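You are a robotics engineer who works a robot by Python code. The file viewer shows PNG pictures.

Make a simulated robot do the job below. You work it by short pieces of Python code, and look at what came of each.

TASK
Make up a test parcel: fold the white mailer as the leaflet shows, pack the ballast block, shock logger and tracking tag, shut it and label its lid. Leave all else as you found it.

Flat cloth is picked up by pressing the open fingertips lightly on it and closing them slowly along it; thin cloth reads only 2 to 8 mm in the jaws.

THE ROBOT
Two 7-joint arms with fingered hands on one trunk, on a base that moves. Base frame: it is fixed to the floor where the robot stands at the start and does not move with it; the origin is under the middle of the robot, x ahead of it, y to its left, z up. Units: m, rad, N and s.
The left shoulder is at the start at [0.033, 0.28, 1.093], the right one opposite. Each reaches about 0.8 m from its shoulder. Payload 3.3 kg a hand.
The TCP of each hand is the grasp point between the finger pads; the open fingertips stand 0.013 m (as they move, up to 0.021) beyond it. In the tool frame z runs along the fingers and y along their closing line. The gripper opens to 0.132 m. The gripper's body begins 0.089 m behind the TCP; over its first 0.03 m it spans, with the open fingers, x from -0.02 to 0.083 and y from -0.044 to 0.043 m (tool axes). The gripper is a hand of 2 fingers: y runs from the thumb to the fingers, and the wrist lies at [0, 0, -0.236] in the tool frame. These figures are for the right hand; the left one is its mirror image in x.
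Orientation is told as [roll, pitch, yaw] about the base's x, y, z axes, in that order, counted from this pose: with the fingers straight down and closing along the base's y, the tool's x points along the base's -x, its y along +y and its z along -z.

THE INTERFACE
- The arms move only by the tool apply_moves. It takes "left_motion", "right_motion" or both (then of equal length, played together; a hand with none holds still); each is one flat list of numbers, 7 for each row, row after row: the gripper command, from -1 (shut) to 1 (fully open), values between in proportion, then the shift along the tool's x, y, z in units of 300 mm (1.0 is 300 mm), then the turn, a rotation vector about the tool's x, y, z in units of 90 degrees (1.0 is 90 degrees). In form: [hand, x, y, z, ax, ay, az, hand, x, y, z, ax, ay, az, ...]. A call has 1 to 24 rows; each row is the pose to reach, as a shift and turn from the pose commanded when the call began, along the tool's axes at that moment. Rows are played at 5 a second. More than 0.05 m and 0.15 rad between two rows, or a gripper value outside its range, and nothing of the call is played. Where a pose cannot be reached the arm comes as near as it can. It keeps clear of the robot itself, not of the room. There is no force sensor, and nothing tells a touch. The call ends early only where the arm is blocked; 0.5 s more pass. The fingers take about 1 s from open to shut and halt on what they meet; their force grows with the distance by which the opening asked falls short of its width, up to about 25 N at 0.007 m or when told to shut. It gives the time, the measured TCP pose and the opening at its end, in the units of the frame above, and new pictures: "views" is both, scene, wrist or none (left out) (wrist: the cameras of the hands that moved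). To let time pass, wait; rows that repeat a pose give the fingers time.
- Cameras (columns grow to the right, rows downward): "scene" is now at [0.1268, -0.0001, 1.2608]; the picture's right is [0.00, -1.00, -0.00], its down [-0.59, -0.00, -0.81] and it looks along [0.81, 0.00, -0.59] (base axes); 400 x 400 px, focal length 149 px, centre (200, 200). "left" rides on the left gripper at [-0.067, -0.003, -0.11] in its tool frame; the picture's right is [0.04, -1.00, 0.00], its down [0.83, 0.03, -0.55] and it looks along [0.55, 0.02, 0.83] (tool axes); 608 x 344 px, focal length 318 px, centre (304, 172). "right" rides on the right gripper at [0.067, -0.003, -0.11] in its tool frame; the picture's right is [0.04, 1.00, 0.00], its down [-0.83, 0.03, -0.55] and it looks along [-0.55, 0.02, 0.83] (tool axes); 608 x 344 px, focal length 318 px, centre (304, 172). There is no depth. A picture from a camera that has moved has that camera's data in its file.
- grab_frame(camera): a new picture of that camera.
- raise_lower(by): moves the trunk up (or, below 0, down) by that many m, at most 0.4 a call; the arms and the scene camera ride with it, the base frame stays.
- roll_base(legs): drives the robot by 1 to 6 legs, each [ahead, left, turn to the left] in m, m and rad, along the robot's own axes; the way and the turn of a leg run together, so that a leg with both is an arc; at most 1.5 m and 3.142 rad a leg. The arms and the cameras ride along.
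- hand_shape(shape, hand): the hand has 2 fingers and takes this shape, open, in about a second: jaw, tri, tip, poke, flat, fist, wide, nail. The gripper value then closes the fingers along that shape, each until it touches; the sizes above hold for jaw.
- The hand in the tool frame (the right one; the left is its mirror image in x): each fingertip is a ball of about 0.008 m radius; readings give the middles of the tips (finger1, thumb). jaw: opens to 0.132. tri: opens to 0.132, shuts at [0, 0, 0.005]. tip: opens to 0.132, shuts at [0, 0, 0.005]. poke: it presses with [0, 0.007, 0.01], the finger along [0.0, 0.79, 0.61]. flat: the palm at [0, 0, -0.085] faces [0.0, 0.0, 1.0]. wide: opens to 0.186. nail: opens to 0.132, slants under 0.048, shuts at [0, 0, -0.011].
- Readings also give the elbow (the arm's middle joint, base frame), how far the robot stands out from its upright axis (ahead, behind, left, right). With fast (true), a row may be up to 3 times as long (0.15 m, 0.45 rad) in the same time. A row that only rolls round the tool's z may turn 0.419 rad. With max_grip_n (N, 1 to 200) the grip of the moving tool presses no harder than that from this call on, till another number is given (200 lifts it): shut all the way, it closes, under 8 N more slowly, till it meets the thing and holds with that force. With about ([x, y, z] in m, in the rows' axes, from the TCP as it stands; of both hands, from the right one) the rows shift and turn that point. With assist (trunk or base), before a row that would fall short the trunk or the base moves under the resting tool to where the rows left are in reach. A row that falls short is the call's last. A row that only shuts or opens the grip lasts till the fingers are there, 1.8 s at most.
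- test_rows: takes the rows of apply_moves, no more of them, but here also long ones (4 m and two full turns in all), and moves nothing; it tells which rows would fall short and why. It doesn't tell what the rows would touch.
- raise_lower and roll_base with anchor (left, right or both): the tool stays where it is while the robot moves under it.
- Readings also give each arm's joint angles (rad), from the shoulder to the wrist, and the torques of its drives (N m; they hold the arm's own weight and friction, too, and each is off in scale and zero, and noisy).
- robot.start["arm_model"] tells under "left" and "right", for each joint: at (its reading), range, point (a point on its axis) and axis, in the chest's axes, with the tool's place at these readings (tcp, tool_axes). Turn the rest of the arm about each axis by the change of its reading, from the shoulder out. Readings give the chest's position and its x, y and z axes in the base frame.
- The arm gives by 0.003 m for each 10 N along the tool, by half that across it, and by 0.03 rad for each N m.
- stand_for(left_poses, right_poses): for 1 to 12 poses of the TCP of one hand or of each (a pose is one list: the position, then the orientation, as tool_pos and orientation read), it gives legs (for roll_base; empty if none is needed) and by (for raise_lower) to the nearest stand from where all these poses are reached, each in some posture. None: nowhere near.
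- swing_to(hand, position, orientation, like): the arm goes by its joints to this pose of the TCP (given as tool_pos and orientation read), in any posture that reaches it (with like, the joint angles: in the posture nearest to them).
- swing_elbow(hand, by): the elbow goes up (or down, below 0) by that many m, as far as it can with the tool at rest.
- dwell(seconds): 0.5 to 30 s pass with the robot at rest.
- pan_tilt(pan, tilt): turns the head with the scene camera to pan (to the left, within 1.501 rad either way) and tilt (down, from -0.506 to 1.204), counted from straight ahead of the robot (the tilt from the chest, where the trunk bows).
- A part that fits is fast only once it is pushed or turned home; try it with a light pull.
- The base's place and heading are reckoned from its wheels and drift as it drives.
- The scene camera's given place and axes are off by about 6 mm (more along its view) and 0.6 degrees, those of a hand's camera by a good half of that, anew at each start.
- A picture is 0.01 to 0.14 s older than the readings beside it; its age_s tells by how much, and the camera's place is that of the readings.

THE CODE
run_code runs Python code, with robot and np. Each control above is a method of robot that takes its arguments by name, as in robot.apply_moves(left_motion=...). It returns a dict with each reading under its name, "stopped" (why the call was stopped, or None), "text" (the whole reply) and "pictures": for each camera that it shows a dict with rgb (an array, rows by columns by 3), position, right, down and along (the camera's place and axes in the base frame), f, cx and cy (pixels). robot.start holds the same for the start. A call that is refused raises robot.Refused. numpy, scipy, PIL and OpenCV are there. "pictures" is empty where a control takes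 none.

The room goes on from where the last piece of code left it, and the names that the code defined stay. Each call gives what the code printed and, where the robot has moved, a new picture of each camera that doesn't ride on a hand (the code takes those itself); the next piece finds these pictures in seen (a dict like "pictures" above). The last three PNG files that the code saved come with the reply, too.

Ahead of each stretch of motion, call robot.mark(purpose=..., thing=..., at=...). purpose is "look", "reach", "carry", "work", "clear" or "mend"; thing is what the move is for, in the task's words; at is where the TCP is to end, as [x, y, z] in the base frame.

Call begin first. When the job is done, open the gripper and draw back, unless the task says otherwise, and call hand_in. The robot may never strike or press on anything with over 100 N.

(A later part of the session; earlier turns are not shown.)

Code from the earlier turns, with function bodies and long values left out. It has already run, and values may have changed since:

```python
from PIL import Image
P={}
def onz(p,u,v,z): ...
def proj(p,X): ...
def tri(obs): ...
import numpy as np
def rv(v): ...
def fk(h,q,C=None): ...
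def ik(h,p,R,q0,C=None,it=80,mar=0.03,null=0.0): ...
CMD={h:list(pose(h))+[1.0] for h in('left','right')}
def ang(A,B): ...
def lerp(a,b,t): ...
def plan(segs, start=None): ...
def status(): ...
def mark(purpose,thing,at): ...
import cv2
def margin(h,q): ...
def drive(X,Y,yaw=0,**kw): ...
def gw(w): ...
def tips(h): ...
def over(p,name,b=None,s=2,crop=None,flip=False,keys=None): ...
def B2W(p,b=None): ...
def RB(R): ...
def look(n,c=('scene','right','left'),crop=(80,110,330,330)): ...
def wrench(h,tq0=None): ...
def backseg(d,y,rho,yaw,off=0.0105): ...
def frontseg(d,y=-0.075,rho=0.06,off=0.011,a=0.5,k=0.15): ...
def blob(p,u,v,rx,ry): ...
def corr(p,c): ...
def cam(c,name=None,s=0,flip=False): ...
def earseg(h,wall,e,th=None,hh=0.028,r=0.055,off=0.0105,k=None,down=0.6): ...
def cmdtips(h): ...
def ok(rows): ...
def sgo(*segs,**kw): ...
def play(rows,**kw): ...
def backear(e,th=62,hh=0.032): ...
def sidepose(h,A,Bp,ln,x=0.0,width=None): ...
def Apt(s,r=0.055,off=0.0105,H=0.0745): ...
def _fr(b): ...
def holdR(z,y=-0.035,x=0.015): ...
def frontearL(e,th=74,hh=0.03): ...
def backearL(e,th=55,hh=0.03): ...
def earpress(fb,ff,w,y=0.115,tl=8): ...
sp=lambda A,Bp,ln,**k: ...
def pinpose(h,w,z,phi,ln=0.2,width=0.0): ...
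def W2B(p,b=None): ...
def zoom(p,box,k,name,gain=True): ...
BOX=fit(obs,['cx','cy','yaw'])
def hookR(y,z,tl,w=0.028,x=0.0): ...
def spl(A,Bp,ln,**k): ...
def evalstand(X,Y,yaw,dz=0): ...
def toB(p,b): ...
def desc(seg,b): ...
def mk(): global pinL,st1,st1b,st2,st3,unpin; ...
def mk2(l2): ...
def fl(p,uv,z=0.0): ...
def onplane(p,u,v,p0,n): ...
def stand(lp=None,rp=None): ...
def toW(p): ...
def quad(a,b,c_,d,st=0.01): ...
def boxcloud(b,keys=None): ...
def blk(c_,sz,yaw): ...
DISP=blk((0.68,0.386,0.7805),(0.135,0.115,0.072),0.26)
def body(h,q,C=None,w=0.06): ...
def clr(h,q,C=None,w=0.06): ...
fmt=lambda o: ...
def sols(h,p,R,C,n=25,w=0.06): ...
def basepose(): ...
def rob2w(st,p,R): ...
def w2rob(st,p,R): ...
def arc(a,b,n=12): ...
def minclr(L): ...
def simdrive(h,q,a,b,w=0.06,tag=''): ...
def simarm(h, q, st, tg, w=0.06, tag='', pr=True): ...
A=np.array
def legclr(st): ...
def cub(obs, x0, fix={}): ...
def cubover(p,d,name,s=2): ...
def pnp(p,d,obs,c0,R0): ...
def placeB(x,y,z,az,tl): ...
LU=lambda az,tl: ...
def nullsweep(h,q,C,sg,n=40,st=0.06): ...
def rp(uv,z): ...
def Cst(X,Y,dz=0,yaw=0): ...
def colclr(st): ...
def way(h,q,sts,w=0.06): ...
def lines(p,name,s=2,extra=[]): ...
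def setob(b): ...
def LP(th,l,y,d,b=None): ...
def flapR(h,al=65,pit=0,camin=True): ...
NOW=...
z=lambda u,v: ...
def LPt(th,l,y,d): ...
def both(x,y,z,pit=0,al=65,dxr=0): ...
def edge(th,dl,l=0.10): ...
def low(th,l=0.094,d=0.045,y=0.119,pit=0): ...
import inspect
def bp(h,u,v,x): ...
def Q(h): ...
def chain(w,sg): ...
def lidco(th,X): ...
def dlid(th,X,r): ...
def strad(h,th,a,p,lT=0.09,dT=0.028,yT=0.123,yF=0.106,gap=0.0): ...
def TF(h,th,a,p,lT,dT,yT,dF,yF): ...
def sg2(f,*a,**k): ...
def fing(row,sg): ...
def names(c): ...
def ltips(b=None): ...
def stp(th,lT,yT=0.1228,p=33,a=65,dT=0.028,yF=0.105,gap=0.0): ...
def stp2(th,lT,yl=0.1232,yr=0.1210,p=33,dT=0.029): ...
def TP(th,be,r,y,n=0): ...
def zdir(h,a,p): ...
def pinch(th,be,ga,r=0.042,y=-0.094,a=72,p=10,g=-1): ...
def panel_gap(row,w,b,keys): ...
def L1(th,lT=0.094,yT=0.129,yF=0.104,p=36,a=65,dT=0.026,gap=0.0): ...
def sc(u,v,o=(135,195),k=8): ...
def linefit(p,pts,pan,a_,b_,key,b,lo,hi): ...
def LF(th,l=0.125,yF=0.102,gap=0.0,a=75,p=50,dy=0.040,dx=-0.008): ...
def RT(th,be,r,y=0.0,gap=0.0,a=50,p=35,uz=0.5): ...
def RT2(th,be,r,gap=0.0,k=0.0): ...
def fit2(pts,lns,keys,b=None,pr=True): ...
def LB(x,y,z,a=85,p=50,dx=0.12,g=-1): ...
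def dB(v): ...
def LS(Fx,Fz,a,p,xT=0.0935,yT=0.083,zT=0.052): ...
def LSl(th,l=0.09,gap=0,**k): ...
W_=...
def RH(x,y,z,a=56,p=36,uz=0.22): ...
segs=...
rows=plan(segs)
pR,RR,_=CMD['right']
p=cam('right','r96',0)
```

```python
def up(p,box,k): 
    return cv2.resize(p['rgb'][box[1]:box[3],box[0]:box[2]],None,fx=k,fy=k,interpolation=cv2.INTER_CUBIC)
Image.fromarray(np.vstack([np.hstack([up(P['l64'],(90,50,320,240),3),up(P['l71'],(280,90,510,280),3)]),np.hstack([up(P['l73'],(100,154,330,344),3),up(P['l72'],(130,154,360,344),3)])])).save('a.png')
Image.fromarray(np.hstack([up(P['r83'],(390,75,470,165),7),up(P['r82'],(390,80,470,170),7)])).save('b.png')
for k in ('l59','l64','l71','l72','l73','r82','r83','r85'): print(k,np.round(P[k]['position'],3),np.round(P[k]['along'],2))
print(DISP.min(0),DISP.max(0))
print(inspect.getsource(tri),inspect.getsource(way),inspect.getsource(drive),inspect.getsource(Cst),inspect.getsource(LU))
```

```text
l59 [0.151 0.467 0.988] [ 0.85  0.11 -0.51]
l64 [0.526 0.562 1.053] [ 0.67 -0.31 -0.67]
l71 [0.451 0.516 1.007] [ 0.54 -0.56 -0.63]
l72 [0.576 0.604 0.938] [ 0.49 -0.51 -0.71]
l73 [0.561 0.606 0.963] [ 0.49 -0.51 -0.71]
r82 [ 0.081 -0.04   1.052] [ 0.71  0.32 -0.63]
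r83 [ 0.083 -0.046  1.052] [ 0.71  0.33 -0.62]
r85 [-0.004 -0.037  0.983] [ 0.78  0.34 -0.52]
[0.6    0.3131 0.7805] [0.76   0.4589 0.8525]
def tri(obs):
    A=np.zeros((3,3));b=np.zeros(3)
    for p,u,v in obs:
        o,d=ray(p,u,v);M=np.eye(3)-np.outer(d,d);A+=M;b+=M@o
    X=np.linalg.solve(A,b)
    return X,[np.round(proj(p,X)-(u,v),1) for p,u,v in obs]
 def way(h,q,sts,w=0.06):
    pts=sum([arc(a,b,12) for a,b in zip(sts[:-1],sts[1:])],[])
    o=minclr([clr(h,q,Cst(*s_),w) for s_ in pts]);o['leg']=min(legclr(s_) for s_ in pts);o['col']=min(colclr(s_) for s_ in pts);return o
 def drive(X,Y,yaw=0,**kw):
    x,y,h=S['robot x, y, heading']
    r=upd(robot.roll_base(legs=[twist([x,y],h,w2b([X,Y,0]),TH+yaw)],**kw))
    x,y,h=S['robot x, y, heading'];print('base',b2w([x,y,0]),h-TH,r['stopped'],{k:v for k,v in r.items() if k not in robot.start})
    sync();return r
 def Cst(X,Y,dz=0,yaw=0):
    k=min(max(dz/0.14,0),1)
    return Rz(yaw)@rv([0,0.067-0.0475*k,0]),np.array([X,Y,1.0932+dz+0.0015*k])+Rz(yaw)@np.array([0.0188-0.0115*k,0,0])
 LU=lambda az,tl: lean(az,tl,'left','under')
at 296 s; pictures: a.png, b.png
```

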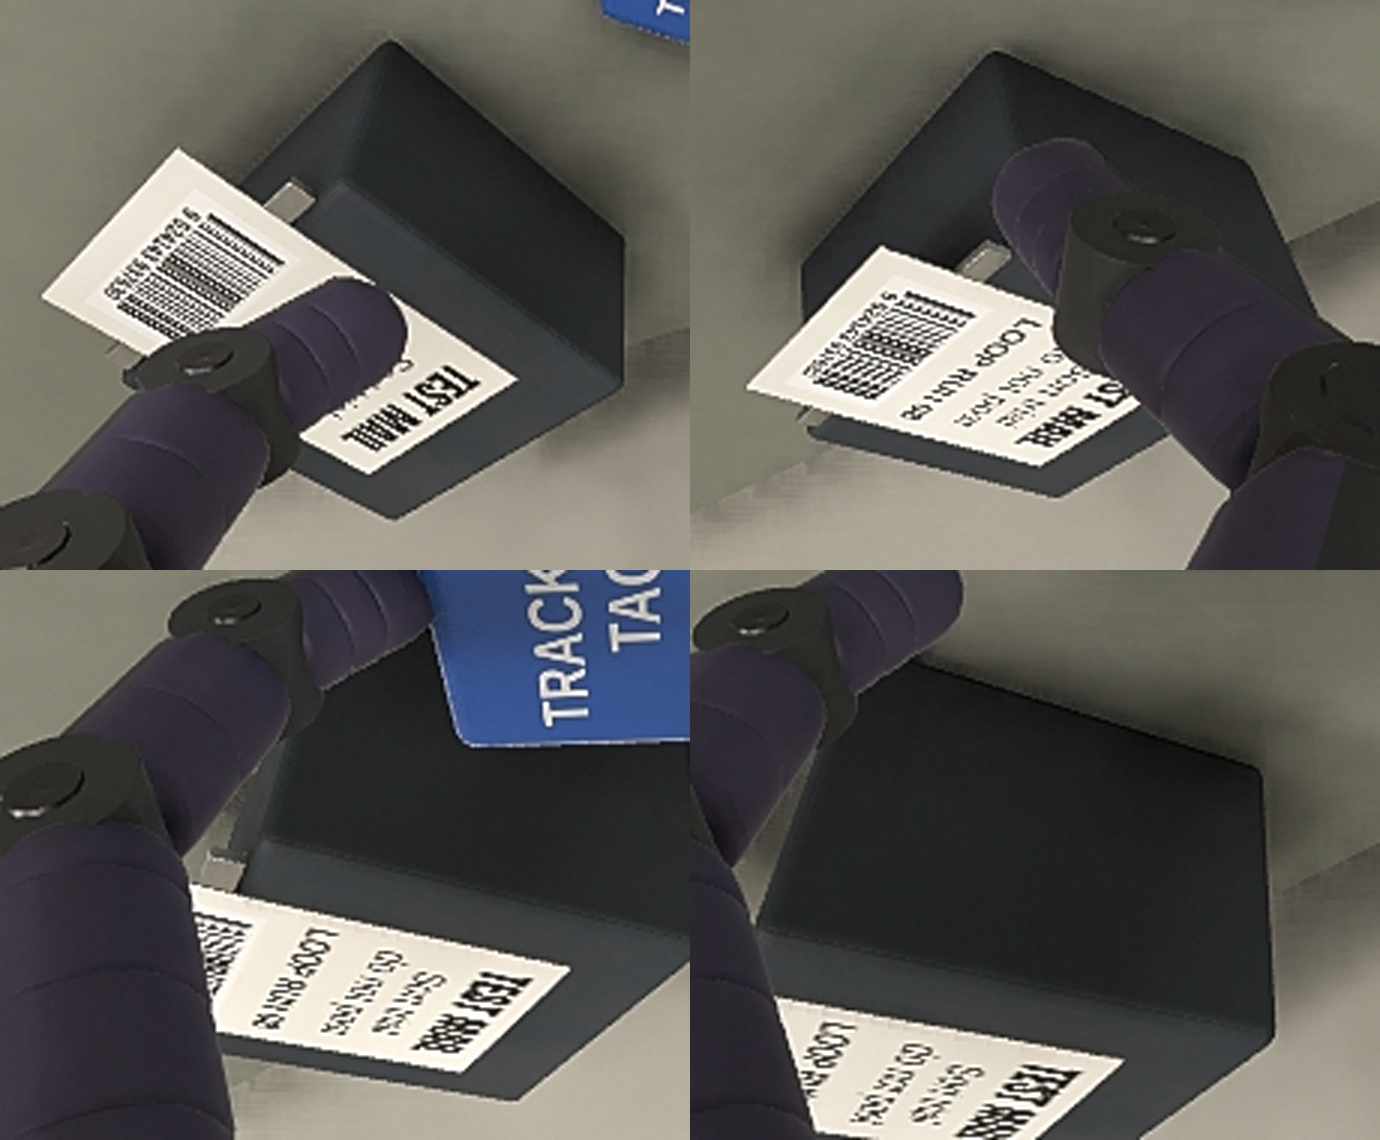

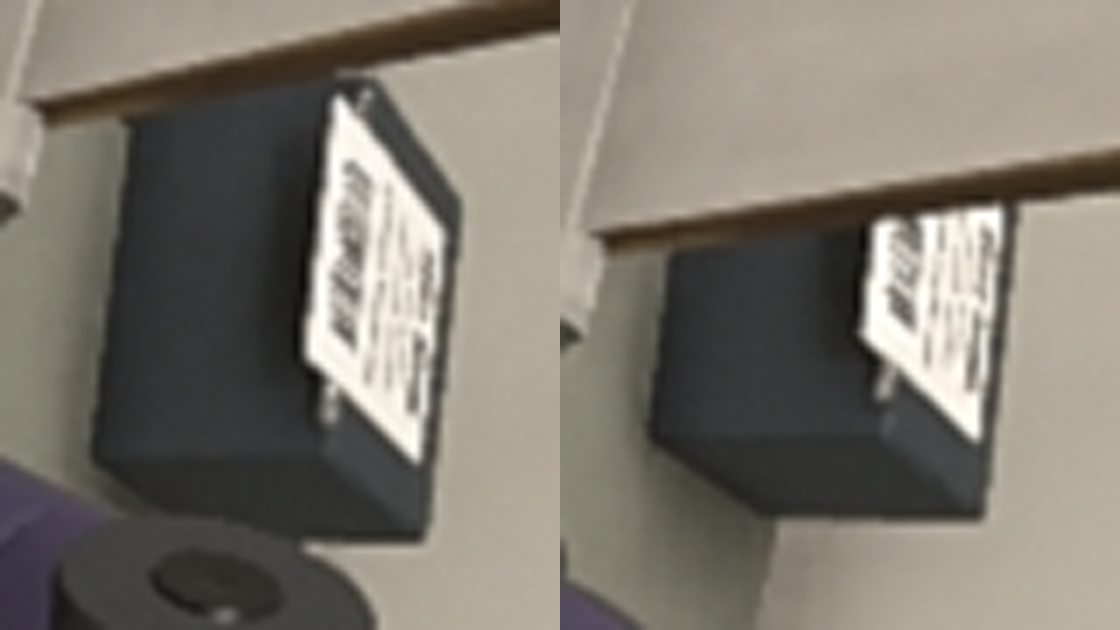

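```python
def q64(u,v): return (P['l64'],90+u/3,50+v/3)
def q71(u,v): return (P['l71'],280+(u-690)/3,90+v/3)
def q73(u,v): return (P['l73'],100+u/3,154+(v-570)/3)
def q72(u,v): return (P['l72'],130+(u-690)/3,154+(v-570)/3)
def q83(u,v): return (P['r83'],390+u/7,75+v/7)
cor={'FL':[q64(179,149),q71(882,247),q83(336,95)],'FR':[q64(42,296),q71(747,387),q83(306,358)],'BL':[q64(518,379),q73(570,968),q72(1125,1060),q83(447,238)],'BR':[q64(371,474),q71(1041,466),q73(467,1073),q83(418,465)]}
for k,o in cor.items(): print(k,tri(o[:-1]),'|',tri(o)[0])
for z in (0.848,0.851,0.854):
    c={k:onz(*o[0],z) for k,o in cor.items()};print(z,{k:np.round(v,4) for k,v in c.items()},[round(float(np.linalg.norm(c[a]-c[b_])),4) for a,b_ in(('FL','FR'),('BL','BR'),('FL','BL'),('FR','BR'))])
print('bar',onz(*q64(296,182),0.851),onz(*q64(314,199),0.851),'body corner',onz(*q64(343,182),0.851))
print([k for k in P if not k[1:].isdigit()])
ks=[k for k in P if k[0] in 'lr' and k[1:].isdigit()]
sc_=[]
Lc=A([0.385,0.76,0.93])
for k in ks:
    d=Lc-P[k]['position'];uv=proj(P[k],Lc)
    if d@P[k]['along']>0 and 0<uv[0]<608 and 0<uv[1]<344: sc_.append((round(float(np.linalg.norm(d)),2),k))
print(sorted(sc_)[:12])
```

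```text
FL (array([0.6047, 0.3997, 0.854 ]), [array([ 1., -1.]), array([-0.7,  1.3])]) | [0.6056 0.3988 0.8533]
FR (array([0.6259, 0.3266, 0.8546]), [array([ 0.8, -0.6]), array([-0.4,  0.8])]) | [0.6277 0.324  0.8529]
BL (array([0.7145, 0.431 , 0.8548]), [array([-0.2, -0.6]), array([0.4, 1.7]), array([ 0.1, -1.2])]) | [0.7161 0.4296 0.8549]
BR (array([0.7366, 0.3592, 0.8551]), [array([ 0.9, -0.6]), array([-0.7,  0.3]), array([-0.1,  0.6])]) | [0.7391 0.357  0.8542]
0.848 {'FL': array([0.6075, 0.3934, 0.848 ]), 'FR': array([0.6294, 0.3175, 0.848 ]), 'BL': array([0.7218, 0.4263, 0.848 ]), 'BR': array([0.7447, 0.3504, 0.848 ])} [0.0789, 0.0793, 0.119, 0.1198]
0.851 {'FL': array([0.6063, 0.3958, 0.851 ]), 'FR': array([0.6279, 0.3211, 0.851 ]), 'BL': array([0.719 , 0.4283, 0.851 ]), 'BR': array([0.7415, 0.3535, 0.851 ])} [0.0778, 0.0781, 0.1173, 0.1181]
0.854 {'FL': array([0.6051, 0.3983, 0.854 ]), 'FR': array([0.6264, 0.3247, 0.854 ]), 'BL': array([0.7161, 0.4303, 0.854 ]), 'BR': array([0.7383, 0.3566, 0.854 ])} [0.0766, 0.077, 0.1155, 0.1163]
bar [0.6269 0.4157 0.851 ] [0.6334 0.4163 0.851 ] body corner [0.6321 0.4268 0.851 ]
['scene', 'left', 'right', 'left3', 'right3', 'right4', 'r51a']
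[(0.43, 'l54'), (0.44, 'l5'), (0.45, 'l6'), (0.45, 'l74'), (0.84, 'r92'), (0.84, 'r93'), (0.84, 'r94'), (0.85, 'r91'), (0.86, 'r95'), (0.86, 'r96'), (0.87, 'r23'), (0.93, 'r13')]
at 296 s; pictures: none, as the robot has not moved
```

```python
Image.fromarray(np.vstack([cv2.resize(P[k]['rgb'],None,fx=2,fy=2,interpolation=cv2.INTER_CUBIC) for k in('l5','l6')])).save('a.png')
Image.fromarray(np.vstack([cv2.resize(P[k]['rgb'],None,fx=2,fy=2,interpolation=cv2.INTER_CUBIC) for k in('l54','l74')])).save('b.png')
```

```text
at 296 s; pictures: a.png, b.png
```

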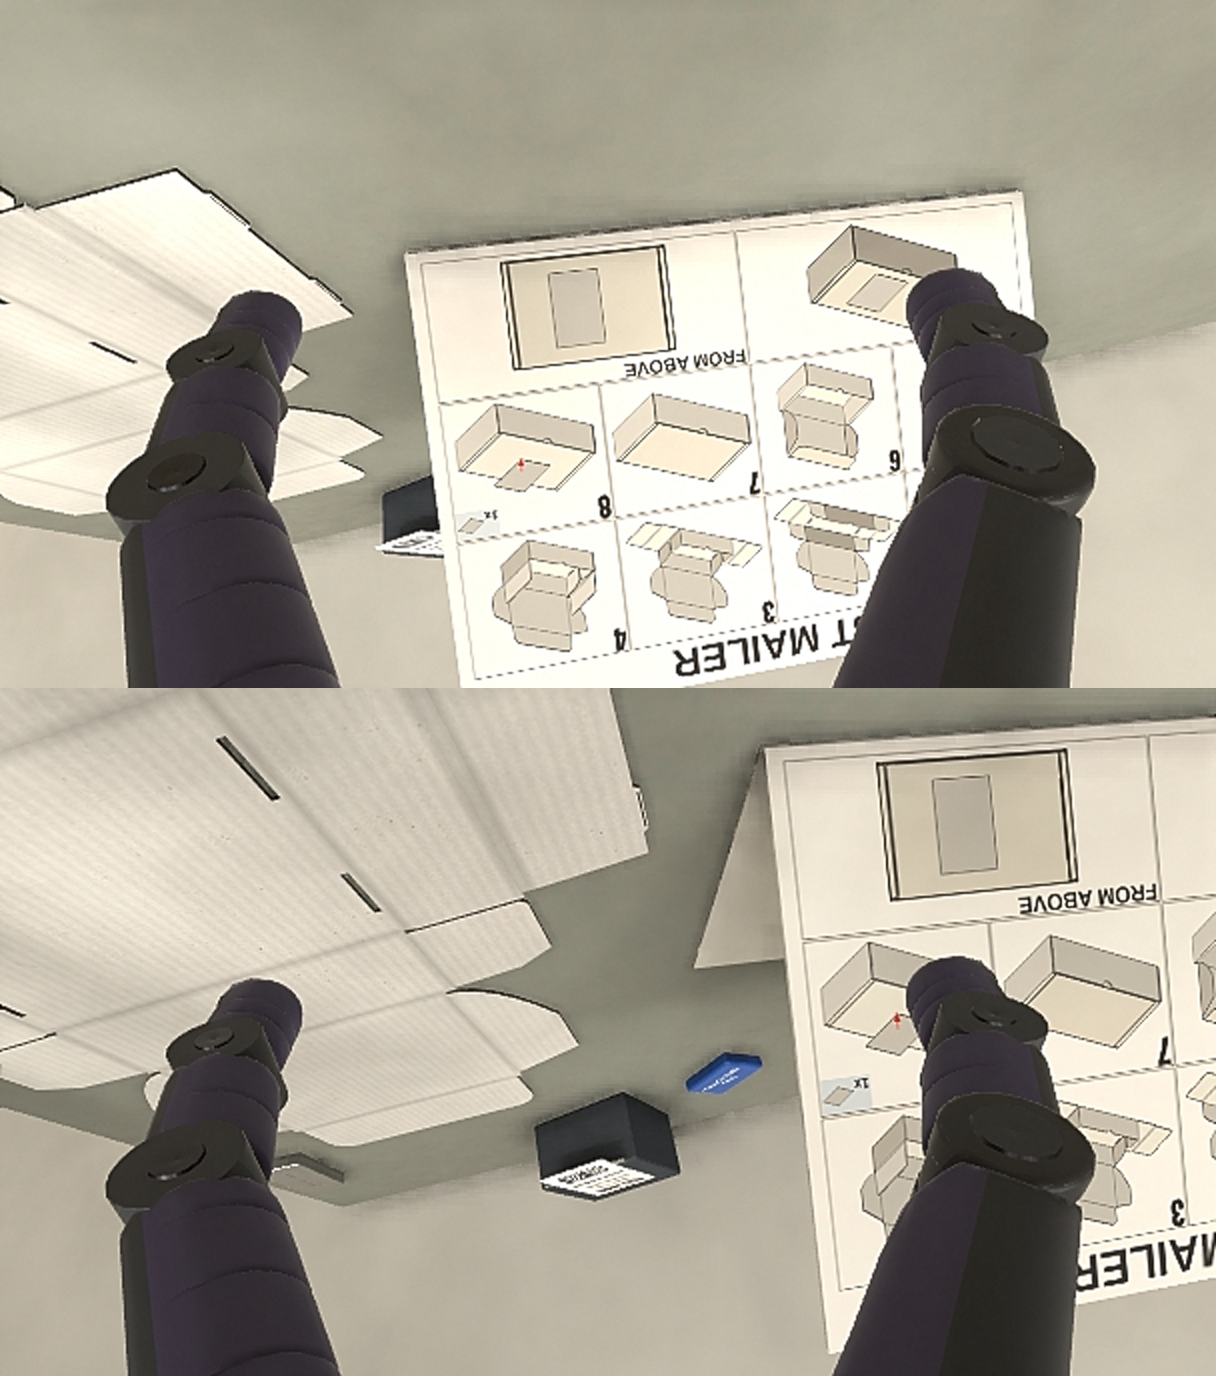

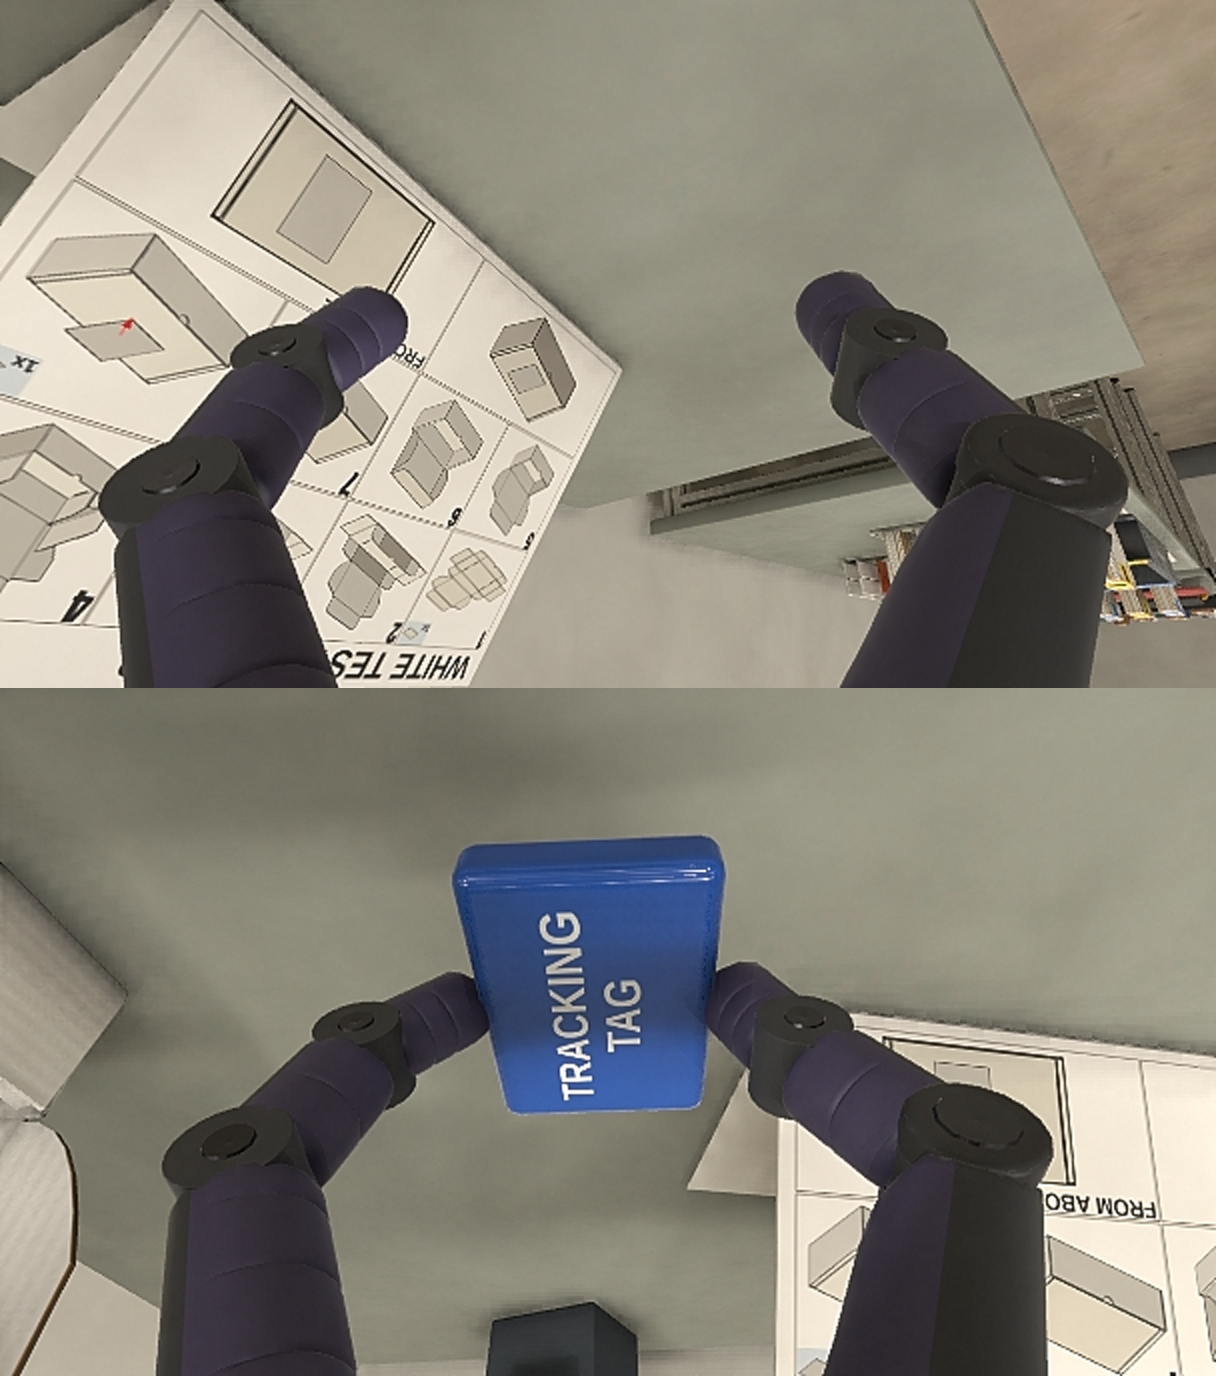

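```python
BL_,BR_,TL_,TR_=A([0.369,0.98,0.7805]),A([0.249,0.586,0.7805]),A([0.518,0.935,1.045]),A([0.394,0.542,1.041])
out=[]
for k in ('l5','l54'):
    p=P[k];uv=np.float32(proj(p,A([TL_,TR_,BR_,BL_])))
    H=cv2.getPerspectiveTransform(uv,np.float32([[0,0],[1400,0],[1400,1040],[0,1040]]))
    out.append(cv2.warpPerspective(p['rgb'],H,(1450,1100),flags=cv2.INTER_CUBIC)[380:])
Image.fromarray(np.vstack(out)).save('a.png')
```

```text
at 296 s; pictures: a.png
```

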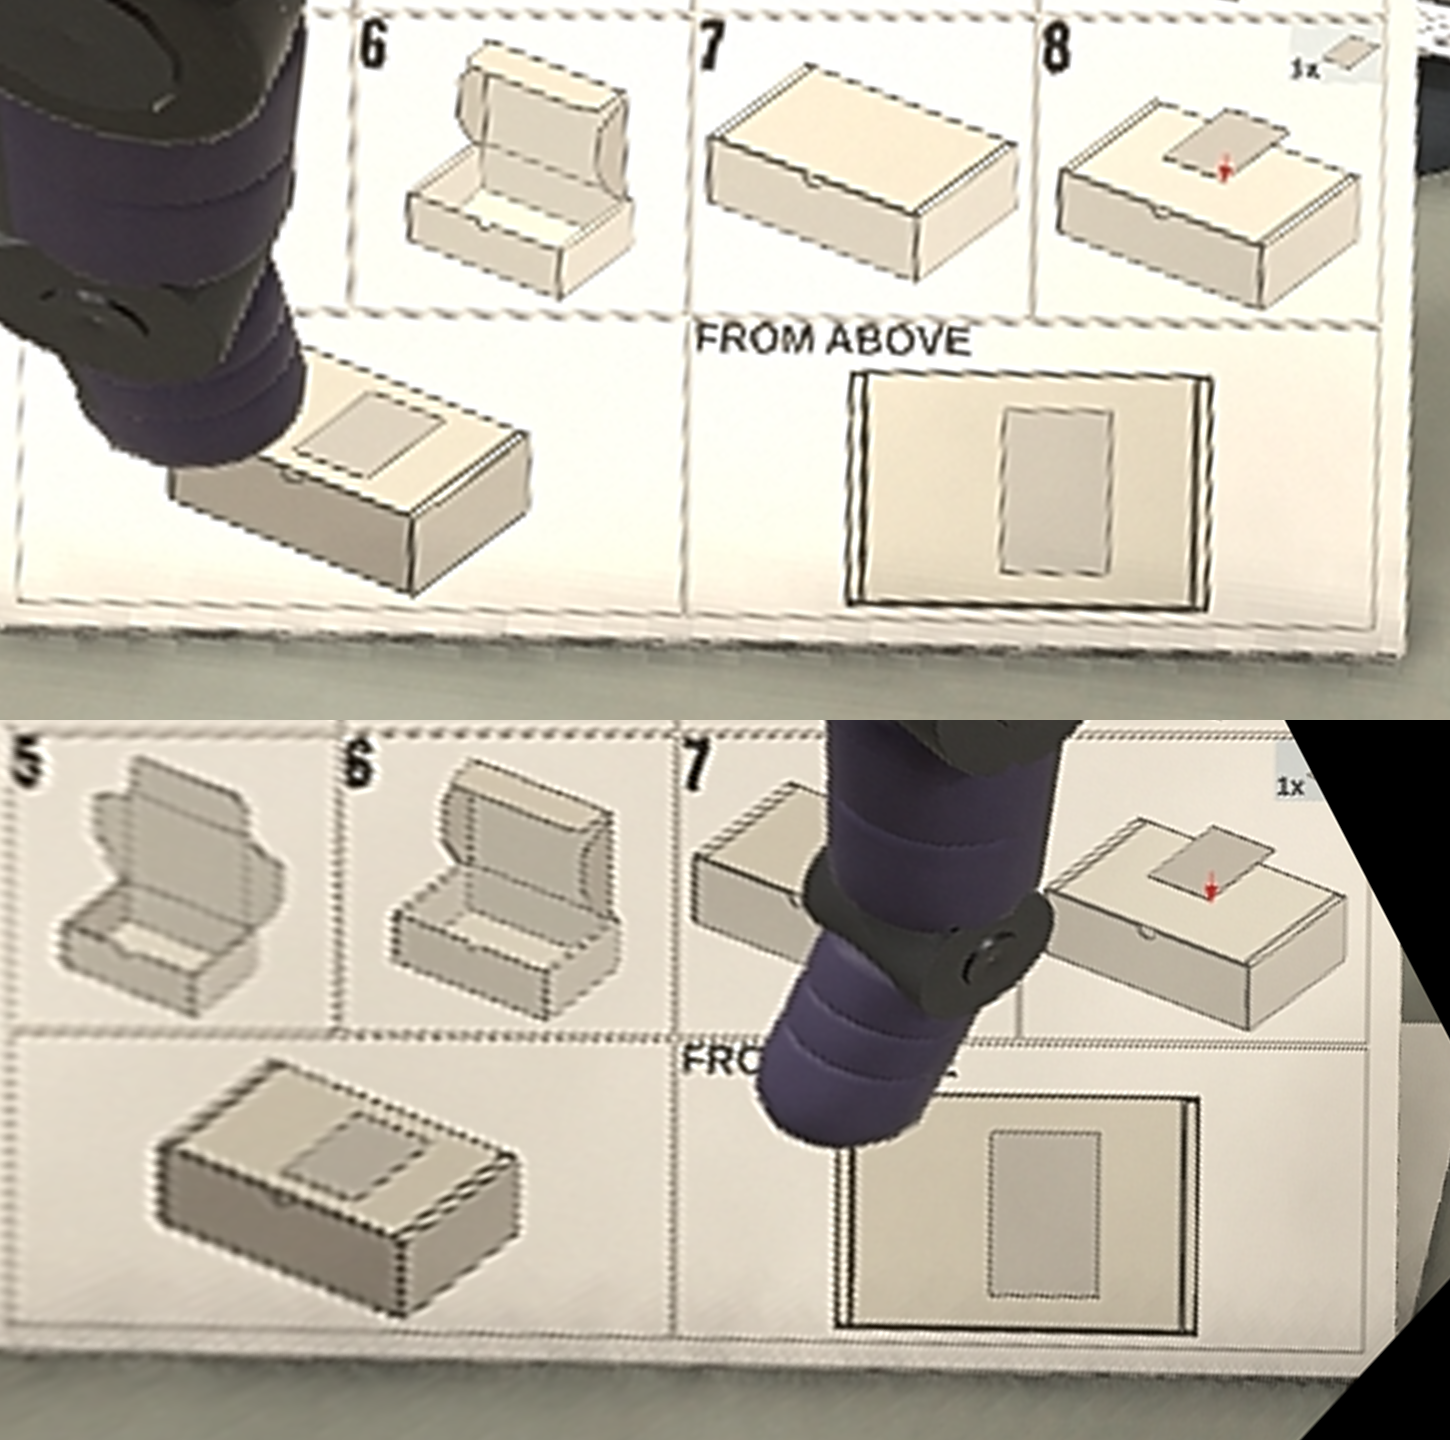

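```python
BOX.update(lid=90,tuck=90);setob(BOX)
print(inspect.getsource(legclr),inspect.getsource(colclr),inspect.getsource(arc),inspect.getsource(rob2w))
LAB=dict(F=A([0.6158,0.3620,0.8545]),az=0.281)
def HR(az,pit=0.0):
    z=A([np.cos(az)*np.cos(pit),np.sin(az)*np.cos(pit),-np.sin(pit)]);u=A([np.cos(az)*np.sin(pit),np.sin(az)*np.sin(pit),np.cos(pit)])
    return np.c_[np.cross(u,z),u,z]
def labgrasp(off,pit=0.08,back=0.0,up=0.0,inn=0.011):
    d=A([np.cos(LAB['az']),np.sin(LAB['az']),0]);R=HR(LAB['az']+off,pit);h_=A([np.cos(LAB['az']+off),np.sin(LAB['az']+off),0])
    return LAB['F']+inn*d-0.005*R[:,2]-back*h_+[0,0,up],R
res=[];q0=A([0.8,0.5,-1.6,1.0,0.9,-0.3,0.4])
for dz in (0.14,0.0):
  for yaw in (-0.3,-0.5,-0.7,-0.9,-1.1):
    for X in (-0.15,-0.18,-0.21,-0.24):
      for Y in (0.22,0.26,0.30,0.34):
        st=(X,Y,dz,yaw)
        if legclr(st)<0.025 or colclr(st)<0.025: continue
        Cc=Cst(*st)
        for off in (0,-0.3,-0.55):
            p,R=labgrasp(off);q,e=ik('left',p,R,q0,Cc)
            if e>1e-3: continue
            o=clr('left',q,Cc,0.02);o.pop('disp');m=margin('left',q)
            res.append((round(np.hypot(X-NOW[0],Y-NOW[1])+0.3*abs(yaw-NOW[3])+abs(dz-0.14),3),st,off,round(m,2),round(min(o.values()),3),np.round(q,2),round(legclr(st),3),round(colclr(st),3)))
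res.sort(key=lambda t:t[0])
for t in [t for t in res if t[3]>0.3 and t[4]>0.008][:25]: print(t)
```

```text
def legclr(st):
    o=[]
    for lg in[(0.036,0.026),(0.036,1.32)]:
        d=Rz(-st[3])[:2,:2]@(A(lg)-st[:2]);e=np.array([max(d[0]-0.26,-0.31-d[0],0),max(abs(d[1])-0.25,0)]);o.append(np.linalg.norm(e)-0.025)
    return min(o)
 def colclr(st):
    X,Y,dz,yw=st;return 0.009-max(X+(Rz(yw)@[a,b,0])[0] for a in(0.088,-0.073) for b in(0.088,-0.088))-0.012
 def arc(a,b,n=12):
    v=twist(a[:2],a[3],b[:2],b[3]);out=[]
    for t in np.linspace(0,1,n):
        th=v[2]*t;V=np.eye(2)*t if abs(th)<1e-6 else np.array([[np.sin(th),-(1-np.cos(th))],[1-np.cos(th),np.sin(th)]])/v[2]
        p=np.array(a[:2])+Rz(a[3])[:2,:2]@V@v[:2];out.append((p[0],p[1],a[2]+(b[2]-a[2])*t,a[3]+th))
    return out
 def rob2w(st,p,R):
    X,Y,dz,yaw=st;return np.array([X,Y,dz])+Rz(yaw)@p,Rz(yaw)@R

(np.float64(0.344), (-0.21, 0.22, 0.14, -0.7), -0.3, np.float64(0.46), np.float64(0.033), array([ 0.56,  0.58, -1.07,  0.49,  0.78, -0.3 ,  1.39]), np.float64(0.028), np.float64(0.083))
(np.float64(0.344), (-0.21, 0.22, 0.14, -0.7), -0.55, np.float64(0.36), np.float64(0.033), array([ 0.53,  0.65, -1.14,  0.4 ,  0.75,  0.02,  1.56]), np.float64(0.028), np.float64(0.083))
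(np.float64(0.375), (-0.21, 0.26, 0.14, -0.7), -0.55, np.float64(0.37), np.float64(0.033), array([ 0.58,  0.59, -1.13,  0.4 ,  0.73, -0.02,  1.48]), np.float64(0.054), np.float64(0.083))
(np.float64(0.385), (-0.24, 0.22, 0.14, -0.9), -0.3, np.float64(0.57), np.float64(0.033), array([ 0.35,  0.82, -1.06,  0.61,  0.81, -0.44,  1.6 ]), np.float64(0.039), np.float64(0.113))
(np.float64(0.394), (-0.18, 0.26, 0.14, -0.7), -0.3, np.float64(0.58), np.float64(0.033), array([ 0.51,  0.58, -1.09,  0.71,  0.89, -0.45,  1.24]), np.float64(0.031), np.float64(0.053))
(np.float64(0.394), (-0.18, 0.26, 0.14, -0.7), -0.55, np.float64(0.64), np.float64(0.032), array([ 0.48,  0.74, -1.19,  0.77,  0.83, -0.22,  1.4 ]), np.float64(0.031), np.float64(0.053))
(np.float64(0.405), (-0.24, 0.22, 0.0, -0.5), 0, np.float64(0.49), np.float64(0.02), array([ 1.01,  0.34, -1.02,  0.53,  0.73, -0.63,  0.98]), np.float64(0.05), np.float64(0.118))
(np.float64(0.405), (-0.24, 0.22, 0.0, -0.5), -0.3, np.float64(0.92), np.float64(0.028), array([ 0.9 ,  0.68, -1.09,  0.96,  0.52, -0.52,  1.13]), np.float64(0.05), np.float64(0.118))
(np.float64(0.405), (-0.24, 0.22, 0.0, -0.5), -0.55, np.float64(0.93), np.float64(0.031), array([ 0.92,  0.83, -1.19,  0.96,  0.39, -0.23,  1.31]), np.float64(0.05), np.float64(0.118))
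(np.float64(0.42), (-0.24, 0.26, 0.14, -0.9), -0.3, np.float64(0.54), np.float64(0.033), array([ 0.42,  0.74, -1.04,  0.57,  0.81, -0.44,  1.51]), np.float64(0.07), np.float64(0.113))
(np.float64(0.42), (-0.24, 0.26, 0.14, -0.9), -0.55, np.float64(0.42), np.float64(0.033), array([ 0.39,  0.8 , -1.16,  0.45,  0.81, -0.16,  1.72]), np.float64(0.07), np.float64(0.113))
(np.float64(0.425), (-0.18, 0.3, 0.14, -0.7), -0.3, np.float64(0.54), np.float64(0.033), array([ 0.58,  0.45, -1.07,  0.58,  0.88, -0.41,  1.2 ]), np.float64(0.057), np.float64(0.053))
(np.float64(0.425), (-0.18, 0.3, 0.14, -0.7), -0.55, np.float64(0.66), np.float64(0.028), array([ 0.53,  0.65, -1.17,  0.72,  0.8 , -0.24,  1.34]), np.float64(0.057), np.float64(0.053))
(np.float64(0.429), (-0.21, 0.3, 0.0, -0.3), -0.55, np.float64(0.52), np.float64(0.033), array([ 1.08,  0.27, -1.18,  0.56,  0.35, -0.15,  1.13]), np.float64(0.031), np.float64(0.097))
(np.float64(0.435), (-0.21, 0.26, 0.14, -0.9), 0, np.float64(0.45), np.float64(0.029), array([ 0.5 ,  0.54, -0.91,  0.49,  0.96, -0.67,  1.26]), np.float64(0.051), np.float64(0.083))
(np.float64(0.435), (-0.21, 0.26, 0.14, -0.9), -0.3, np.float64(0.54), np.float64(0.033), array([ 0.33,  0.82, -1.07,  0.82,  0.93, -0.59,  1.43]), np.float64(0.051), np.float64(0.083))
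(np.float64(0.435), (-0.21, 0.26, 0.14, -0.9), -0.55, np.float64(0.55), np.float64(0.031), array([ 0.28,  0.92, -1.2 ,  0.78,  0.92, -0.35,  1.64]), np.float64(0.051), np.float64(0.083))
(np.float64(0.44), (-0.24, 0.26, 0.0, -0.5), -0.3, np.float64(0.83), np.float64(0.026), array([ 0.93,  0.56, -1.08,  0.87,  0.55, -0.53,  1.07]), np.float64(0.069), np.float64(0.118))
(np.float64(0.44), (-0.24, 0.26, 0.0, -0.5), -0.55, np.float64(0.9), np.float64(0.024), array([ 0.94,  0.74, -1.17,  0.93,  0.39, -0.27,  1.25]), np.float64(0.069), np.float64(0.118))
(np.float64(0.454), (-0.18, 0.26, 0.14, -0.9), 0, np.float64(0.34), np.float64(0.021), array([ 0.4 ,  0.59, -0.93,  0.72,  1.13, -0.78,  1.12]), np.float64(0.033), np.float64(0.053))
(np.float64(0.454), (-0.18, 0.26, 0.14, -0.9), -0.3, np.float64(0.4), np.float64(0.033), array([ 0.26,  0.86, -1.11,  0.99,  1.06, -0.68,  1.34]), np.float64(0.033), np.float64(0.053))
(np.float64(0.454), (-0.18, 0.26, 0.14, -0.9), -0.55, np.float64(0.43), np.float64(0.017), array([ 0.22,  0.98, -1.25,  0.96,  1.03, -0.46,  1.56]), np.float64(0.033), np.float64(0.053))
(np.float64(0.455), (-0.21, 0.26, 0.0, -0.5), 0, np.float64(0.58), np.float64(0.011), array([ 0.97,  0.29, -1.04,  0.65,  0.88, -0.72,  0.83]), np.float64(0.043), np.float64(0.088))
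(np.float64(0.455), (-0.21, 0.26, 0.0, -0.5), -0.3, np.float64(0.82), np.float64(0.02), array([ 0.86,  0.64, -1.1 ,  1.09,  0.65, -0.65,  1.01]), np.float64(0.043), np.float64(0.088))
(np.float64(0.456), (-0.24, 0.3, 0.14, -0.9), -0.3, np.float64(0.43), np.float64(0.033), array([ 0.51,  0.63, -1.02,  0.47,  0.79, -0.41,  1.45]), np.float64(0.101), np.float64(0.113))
at 296 s; pictures: none, as the robot has not moved
```

```python
OFF=-0.42
SD=(-0.215,0.245,0.14,-0.85);SP=(-0.345,0.115,0.14,-0.10)
def RTop(a,p):
    z=zdir('right',a,p);u=np.cross(z,[0,0,1]);u/=np.linalg.norm(u);return np.c_[np.cross(u,z),u,z]
pL,RL_,gL=CMD['left'];pR,RR,_=CMD['right']
Lw=[(pL+A([0.006,0.008,0.030]),RL_,gL),(A([0.17,0.235,0.95]),lerp([pL,RL_,0],[pL,HR(-0.35,0.25),0],0.3)[1],gw(0.06)),(A([0.31,0.285,0.975]),HR(-0.35,0.25),gw(0.036))]
Rw=[(pR+A([-0.002,-0.004,0.028]),RR,-1),(A([0.06,0.05,0.945]),lerp([pR,RR,0],[pR,RTop(60,42),0],0.3)[1],-1),(A([0.125,-0.04,0.97]),RTop(60,42),-1)]
print('angles',ang(RL_,Lw[-1][1]),ang(RR,Rw[-1][1]),RTop(60,42)[:,0])
qL=simarm('left',Q('left'),NOW,[x[:2] for x in Lw[:1]],w=0.09,tag='L0');qL=simarm('left',qL,NOW,[x[:2] for x in Lw[1:]],w=0.05,tag='L')
qR=simarm('right',Q('right'),NOW,[x[:2] for x in Rw[:1]],w=0,tag='R0');qR=simarm('right',qR,NOW,[x[:2] for x in Rw[1:]],w=0,tag='R')
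print('right rides',fmt(way('right',qR,[NOW,SD],0)))
q=qL
for st in arc(NOW,SD,8):
    Cc=Cst(*st);q,e=ik('left',Lw[-1][0],Lw[-1][1],q,Cc);print(np.round(st,2),'%.4f'%e,'%.2f'%margin('left',q),fmt(clr('left',q,Cc,0.036)),np.round(q,2))
qg=simarm('left',q,SD,[labgrasp(OFF,0.2,0.10,0.075),labgrasp(OFF,0.08,0.04,0.0),labgrasp(OFF)],w=0.036,tag='grasp')
def labplace(tilt,x=-0.046,z=0.0735+0.0015+0.017,y=-0.019):
    R=rv([0,np.radians(tilt),0])@HR(OFF,0.08);return B2W(A([x,y,z])-0.005*R[:,2]),RB(R)
q,e=ik('left',*labplace(34),qL,Cst(*SP));print('place',e,margin('left',q),np.round(q,2),fmt(clr('left',q,Cst(*SP),0)),np.round(fk('left',q,Cst(*SP))[2][5],3))
print(panel_gap((*labplace(34),-1),0,BOX,['lid','f']))
for x,y in((0.045,-0.019),(-0.05,0.012),(0.05,0.012),(-0.05,-0.05)):
    q,e=ik('right',B2W([x,y,0.087]),RB(RTop(60,42)),qR,Cst(*SP));print('press',x,y,round(e,4),round(margin('right',q),2),np.round(q,2))
print(ok(plan([dict(left=a_,right=b_) for a_,b_ in zip(Lw,Rw)])))
```

```text
angles 2.0238982678594075 2.819613078445828 [0.3346 0.5795 0.7431]
L0 rows 1 err 0.000 mar 0.65 box 0.011 leaf 0.199 disp 0.417 wall 0.566 table 0.085 q [ 1.32  0.71 -1.91  1.29 -0.27  0.68 -0.29] elb [-0.03  0.53  1.16]
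L rows 16 err 0.000 mar 0.72 box 0.019 leaf 0.199 disp 0.323 wall 0.450 table 0.093 q [ 0.82  0.78 -1.24  1.65  0.23 -0.52  1.09] elb [-0.09  0.55  1.09]
R0 rows 1 err 0.000 mar 0.48 box 0.025 leaf 0.511 disp 0.622 wall 0.740 table 0.143 q [ 1.22  0.4  -1.96  2.03 -0.06 -0.72  0.08] elb [-0.07 -0.29  1.13]
R rows 22 err 0.000 mar 0.37 box 0.032 leaf 0.518 disp 0.610 wall 0.629 table 0.149 q [ 1.36  0.81 -1.49  1.86 -0.7  -0.05  2.95] elb [-0.12 -0.39  1.19]
right rides box 0.110 leaf 0.623 disp 0.612 wall 0.629 table 1.000 leg 0.045 col 0.088
[-0.32  0.1   0.14 -0.09] 0.0000 0.86 box 0.119 leaf 0.244 disp 0.324 wall 0.451 table 0.172 [ 0.82  0.78 -1.24  1.65  0.23 -0.52  1.09]
[-0.31  0.13  0.14 -0.2 ] 0.0001 0.70 box 0.119 leaf 0.244 disp 0.324 wall 0.451 table 0.172 [ 0.73  0.89 -1.25  1.81  0.38 -0.64  1.03]
[-0.3   0.15  0.14 -0.3 ] 0.0002 0.56 box 0.120 leaf 0.244 disp 0.324 wall 0.451 table 0.173 [ 0.63  0.97 -1.26  1.95  0.6  -0.74  0.92]
[-0.29  0.17  0.14 -0.41] 0.0000 0.43 box 0.119 leaf 0.244 disp 0.324 wall 0.451 table 0.172 [ 0.52  1.01 -1.29  2.08  0.9  -0.8   0.72]
[-0.27  0.19  0.14 -0.52] 0.0000 0.21 box 0.119 leaf 0.244 disp 0.324 wall 0.451 table 0.165 [ 0.39  1.   -1.3   2.2   1.26 -0.8   0.42]
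[-0.26  0.21  0.14 -0.63] 0.0000 0.03 box 0.119 leaf 0.218 disp 0.324 wall 0.451 table 0.167 [ 0.06  0.9  -1.03  2.33  1.43 -0.7   0.1 ]
[-0.24  0.23  0.14 -0.74] 0.0000 0.04 box 0.119 leaf 0.218 disp 0.324 wall 0.451 table 0.164 [-0.26  0.71 -0.74  2.46  1.42 -0.56 -0.13]
[-0.21  0.24  0.14 -0.85] 0.0125 0.03 box 0.111 leaf 0.211 disp 0.318 wall 0.449 table 0.159 [-0.44  0.59 -0.69  2.48  1.44 -0.35 -0.18]
grasp rows 10 err 0.000 mar 0.04 box 0.116 leaf 0.070 disp -0.005 wall 0.144 table 0.033 q [ 0.21  0.72 -0.56  0.8   0.75 -0.13  1.16] elb [0.19 0.48 1.01]
place 9.888715179521431e-05 0.4682435578206148 [ 0.58  0.34 -1.64  2.01  1.   -1.13  0.58] box 0.005 leaf 0.402 disp 0.603 wall 0.716 table 0.136 [-0.12   0.204  1.012]
{'Flid': 0.0153, 'Ff': 0.0405, 'Tlid': 0.0019, 'Tf': 0.0039}
press 0.045 -0.019 0.0 0.68 [ 1.18  0.28 -1.59  1.34 -0.51 -0.14  2.8 ]
press -0.05 0.012 0.0 0.74 [ 1.09  0.34 -1.61  1.74 -0.48 -0.49  2.89]
press 0.05 0.012 0.0 0.58 [ 1.19  0.18 -1.59  1.25 -0.5  -0.15  2.82]
press -0.05 -0.05 0.0001 0.68 [ 1.09  0.54 -1.61  1.84 -0.46 -0.4   2.84]
True
at 296 s; pictures: scene
```

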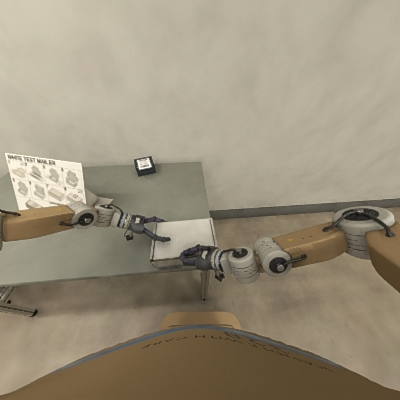

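```python
def RTop(a,p,roll=20):
    z=zdir('right',a,p);u=np.cross(z,[0,0,1]);u/=np.linalg.norm(u);x=np.cross(u,z);t=np.radians(roll)
    u=u*np.cos(t)+x*np.sin(t);return np.c_[np.cross(u,z),u,z]
Lend=(A([0.135,0.50,0.985]),HR(0.50,0.25))
Lw=[(pL+A([0.006,0.008,0.030]),RL_,gL),(A([0.145,0.27,0.93]),lerp([pL,RL_,0],[pL,Lend[1],0],0.2)[1],gw(0.07)),(*Lend,gw(0.036))]
Rw=[(pR+A([-0.002,-0.004,0.028]),RR,-1),(A([0.045,0.08,0.935]),lerp([pR,RR,0],[pR,RTop(60,42),0],0.2)[1],-1),(A([0.125,-0.04,0.97]),RTop(60,42),-1)]
print('angles',ang(RL_,Lw[-1][1]),ang(RR,Rw[-1][1]))
qL=simarm('left',Q('left'),NOW,[x[:2] for x in Lw[:1]],w=0.09,tag='L0');qL=simarm('left',qL,NOW,[x[:2] for x in Lw[1:]],w=0.05,tag='L')
qR=simarm('right',Q('right'),NOW,[x[:2] for x in Rw],w=0,tag='R')
print('rides',fmt(way('right',qR,[NOW,SD],0)),'|',fmt(way('left',qL,[NOW,SD],0.036)),np.round(fk('left',qL,Cst(*SD))[0],3))
qg=simarm('left',qL,SD,[labgrasp(OFF,0.2,0.10,0.075)],w=0.036,tag='pre')
qg=simarm('left',qg,SD,[labgrasp(OFF,0.08,0.04,0.0),labgrasp(OFF)],w=0.036,tag='grasp')
print(ok(plan([dict(left=a_,right=b_) for a_,b_ in zip(Lw,Rw)])))
```

```text
angles 2.7081003602914873 2.4712147843174828
L0 rows 1 err 0.000 mar 0.65 box 0.011 leaf 0.199 disp 0.417 wall 0.566 table 0.085 q [ 1.32  0.71 -1.91  1.29 -0.27  0.68 -0.29] elb [-0.03  0.53  1.16]
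L rows 20 err 0.000 mar 0.03 box 0.018 leaf 0.191 disp 0.428 wall 0.581 table 0.089 q [-0.02  0.4  -0.55  2.26  1.43 -0.68 -0.38] elb [-0.25  0.48  0.96]
R rows 20 err 0.000 mar 0.38 box 0.025 leaf 0.511 disp 0.609 wall 0.626 table 0.143 q [ 1.38  0.81 -1.52  1.86 -0.68 -0.04  2.61] elb [-0.12 -0.39  1.19]
rides box 0.109 leaf 0.624 disp 0.611 wall 0.626 table 1.000 leg 0.045 col 0.088 | box 0.111 leaf 0.155 disp 0.274 wall 0.373 table 0.120 leg 0.045 col 0.088 [0.388 0.216 0.985]
pre rows 6 err 0.000 mar 0.10 box 0.104 leaf 0.088 disp 0.093 wall 0.240 table 0.122 q [-0.38  1.04 -0.35  1.79  0.96 -0.66  0.91] elb [0.17 0.6  1.08]
grasp rows 4 err 0.000 mar 0.56 box 0.151 leaf 0.073 disp -0.005 wall 0.144 table 0.033 q [ 0.19  0.7  -0.48  0.82  0.72 -0.1   1.1 ] elb [0.19 0.48 1.01]
True
at 296 s; pictures: scene
```

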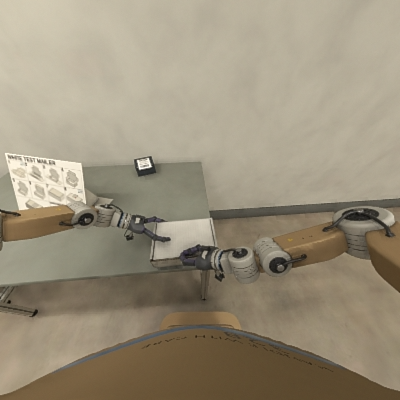

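```python
Lend=(A([0.245,0.445,0.975]),HR(0.15,0.22))
Lw=[(pL+A([0.006,0.008,0.030]),RL_,gL),(A([0.165,0.26,0.93]),lerp([pL,RL_,0],[pL,Lend[1],0],0.2)[1],gw(0.07)),(*Lend,gw(0.036))]
qL=simarm('left',Q('left'),NOW,[x[:2] for x in Lw[:1]],w=0.09,tag='L0');qL=simarm('left',qL,NOW,[x[:2] for x in Lw[1:]],w=0.05,tag='L')
print('rides',fmt(way('left',qL,[NOW,SD],0.036)),np.round(fk('left',qL,Cst(*SD))[0],3))
qg=simarm('left',qL,SD,[labgrasp(OFF,0.2,0.09,0.08)],w=0.036,tag='pre')
qg=simarm('left',qg,SD,[labgrasp(OFF,0.08,0.04,0.0),labgrasp(OFF)],w=0.036,tag='grasp')
print(ok(plan([dict(left=a_,right=b_) for a_,b_ in zip(Lw,Rw)])))
```

```text
L0 rows 1 err 0.000 mar 0.65 box 0.011 leaf 0.199 disp 0.417 wall 0.566 table 0.085 q [ 1.32  0.71 -1.91  1.29 -0.27  0.68 -0.29] elb [-0.03  0.53  1.16]
L rows 18 err 0.000 mar 0.53 box 0.018 leaf 0.138 disp 0.361 wall 0.515 table 0.090 q [ 0.52  0.93 -1.2   1.92  0.94 -0.85  0.71] elb [-0.15  0.59  1.07]
rides box 0.100 leaf 0.102 disp 0.257 wall 0.334 table 0.162 leg 0.045 col 0.088 [0.43  0.1   0.975]
pre rows 8 err 0.000 mar 0.27 box 0.103 leaf 0.068 disp 0.088 wall 0.230 table 0.127 q [ 0.18  1.32 -1.21  1.74  1.16 -0.85  1.2 ] elb [0.23 0.57 1.14]
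grasp rows 4 err 0.000 mar 0.35 box 0.175 leaf 0.052 disp -0.005 wall 0.144 table 0.033 q [ 0.37  0.84 -1.17  0.74  0.87 -0.42  1.56] elb [0.22 0.48 1.04]
True
at 296 s; pictures: scene
```

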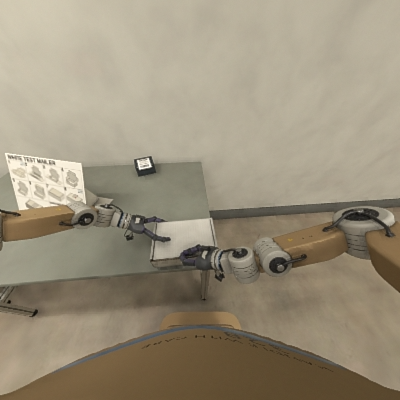

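```python
mark('clear','mailer',Lw[0][0])
sgo(dict(left=Lw[0],right=Rw[0],n=2))
p=cam('right','r97',0)
mark('reach','label',labgrasp(OFF)[0])
sgo(*[dict(left=a_,right=b_) for a_,b_ in zip(Lw[1:],Rw[1:])])
status()
_=look(98,('scene','right'),crop=(110,170,270,300))
Image.fromarray(cv2.resize(p['rgb'],None,fx=2,fy=2,interpolation=cv2.INTER_CUBIC)).save('z.png')
```

```text
left p [0.2441 0.4443 0.9747] err [-0.9 -0.7 -0.3] aerr 0.006 w 0.0339 q [0.518, 0.951, -1.227, 1.937, 0.977, -0.84, 0.707] tq [8.5, 5.62, 5.65, 3.56, 0.77, 0.48, 0.04]
right p [ 0.1242 -0.0419  0.9705] err [-0.8 -1.9  0.5] aerr 0.007 w 0.0002 q [1.361, 0.81, -1.499, 1.876, -0.689, -0.058, 2.613] tq [9.56, -0.98, 5.3, 0.55, 0.85, -0.01, 0.0]
at 301 s; pictures: scene, scene.png, right.png, z.png
```

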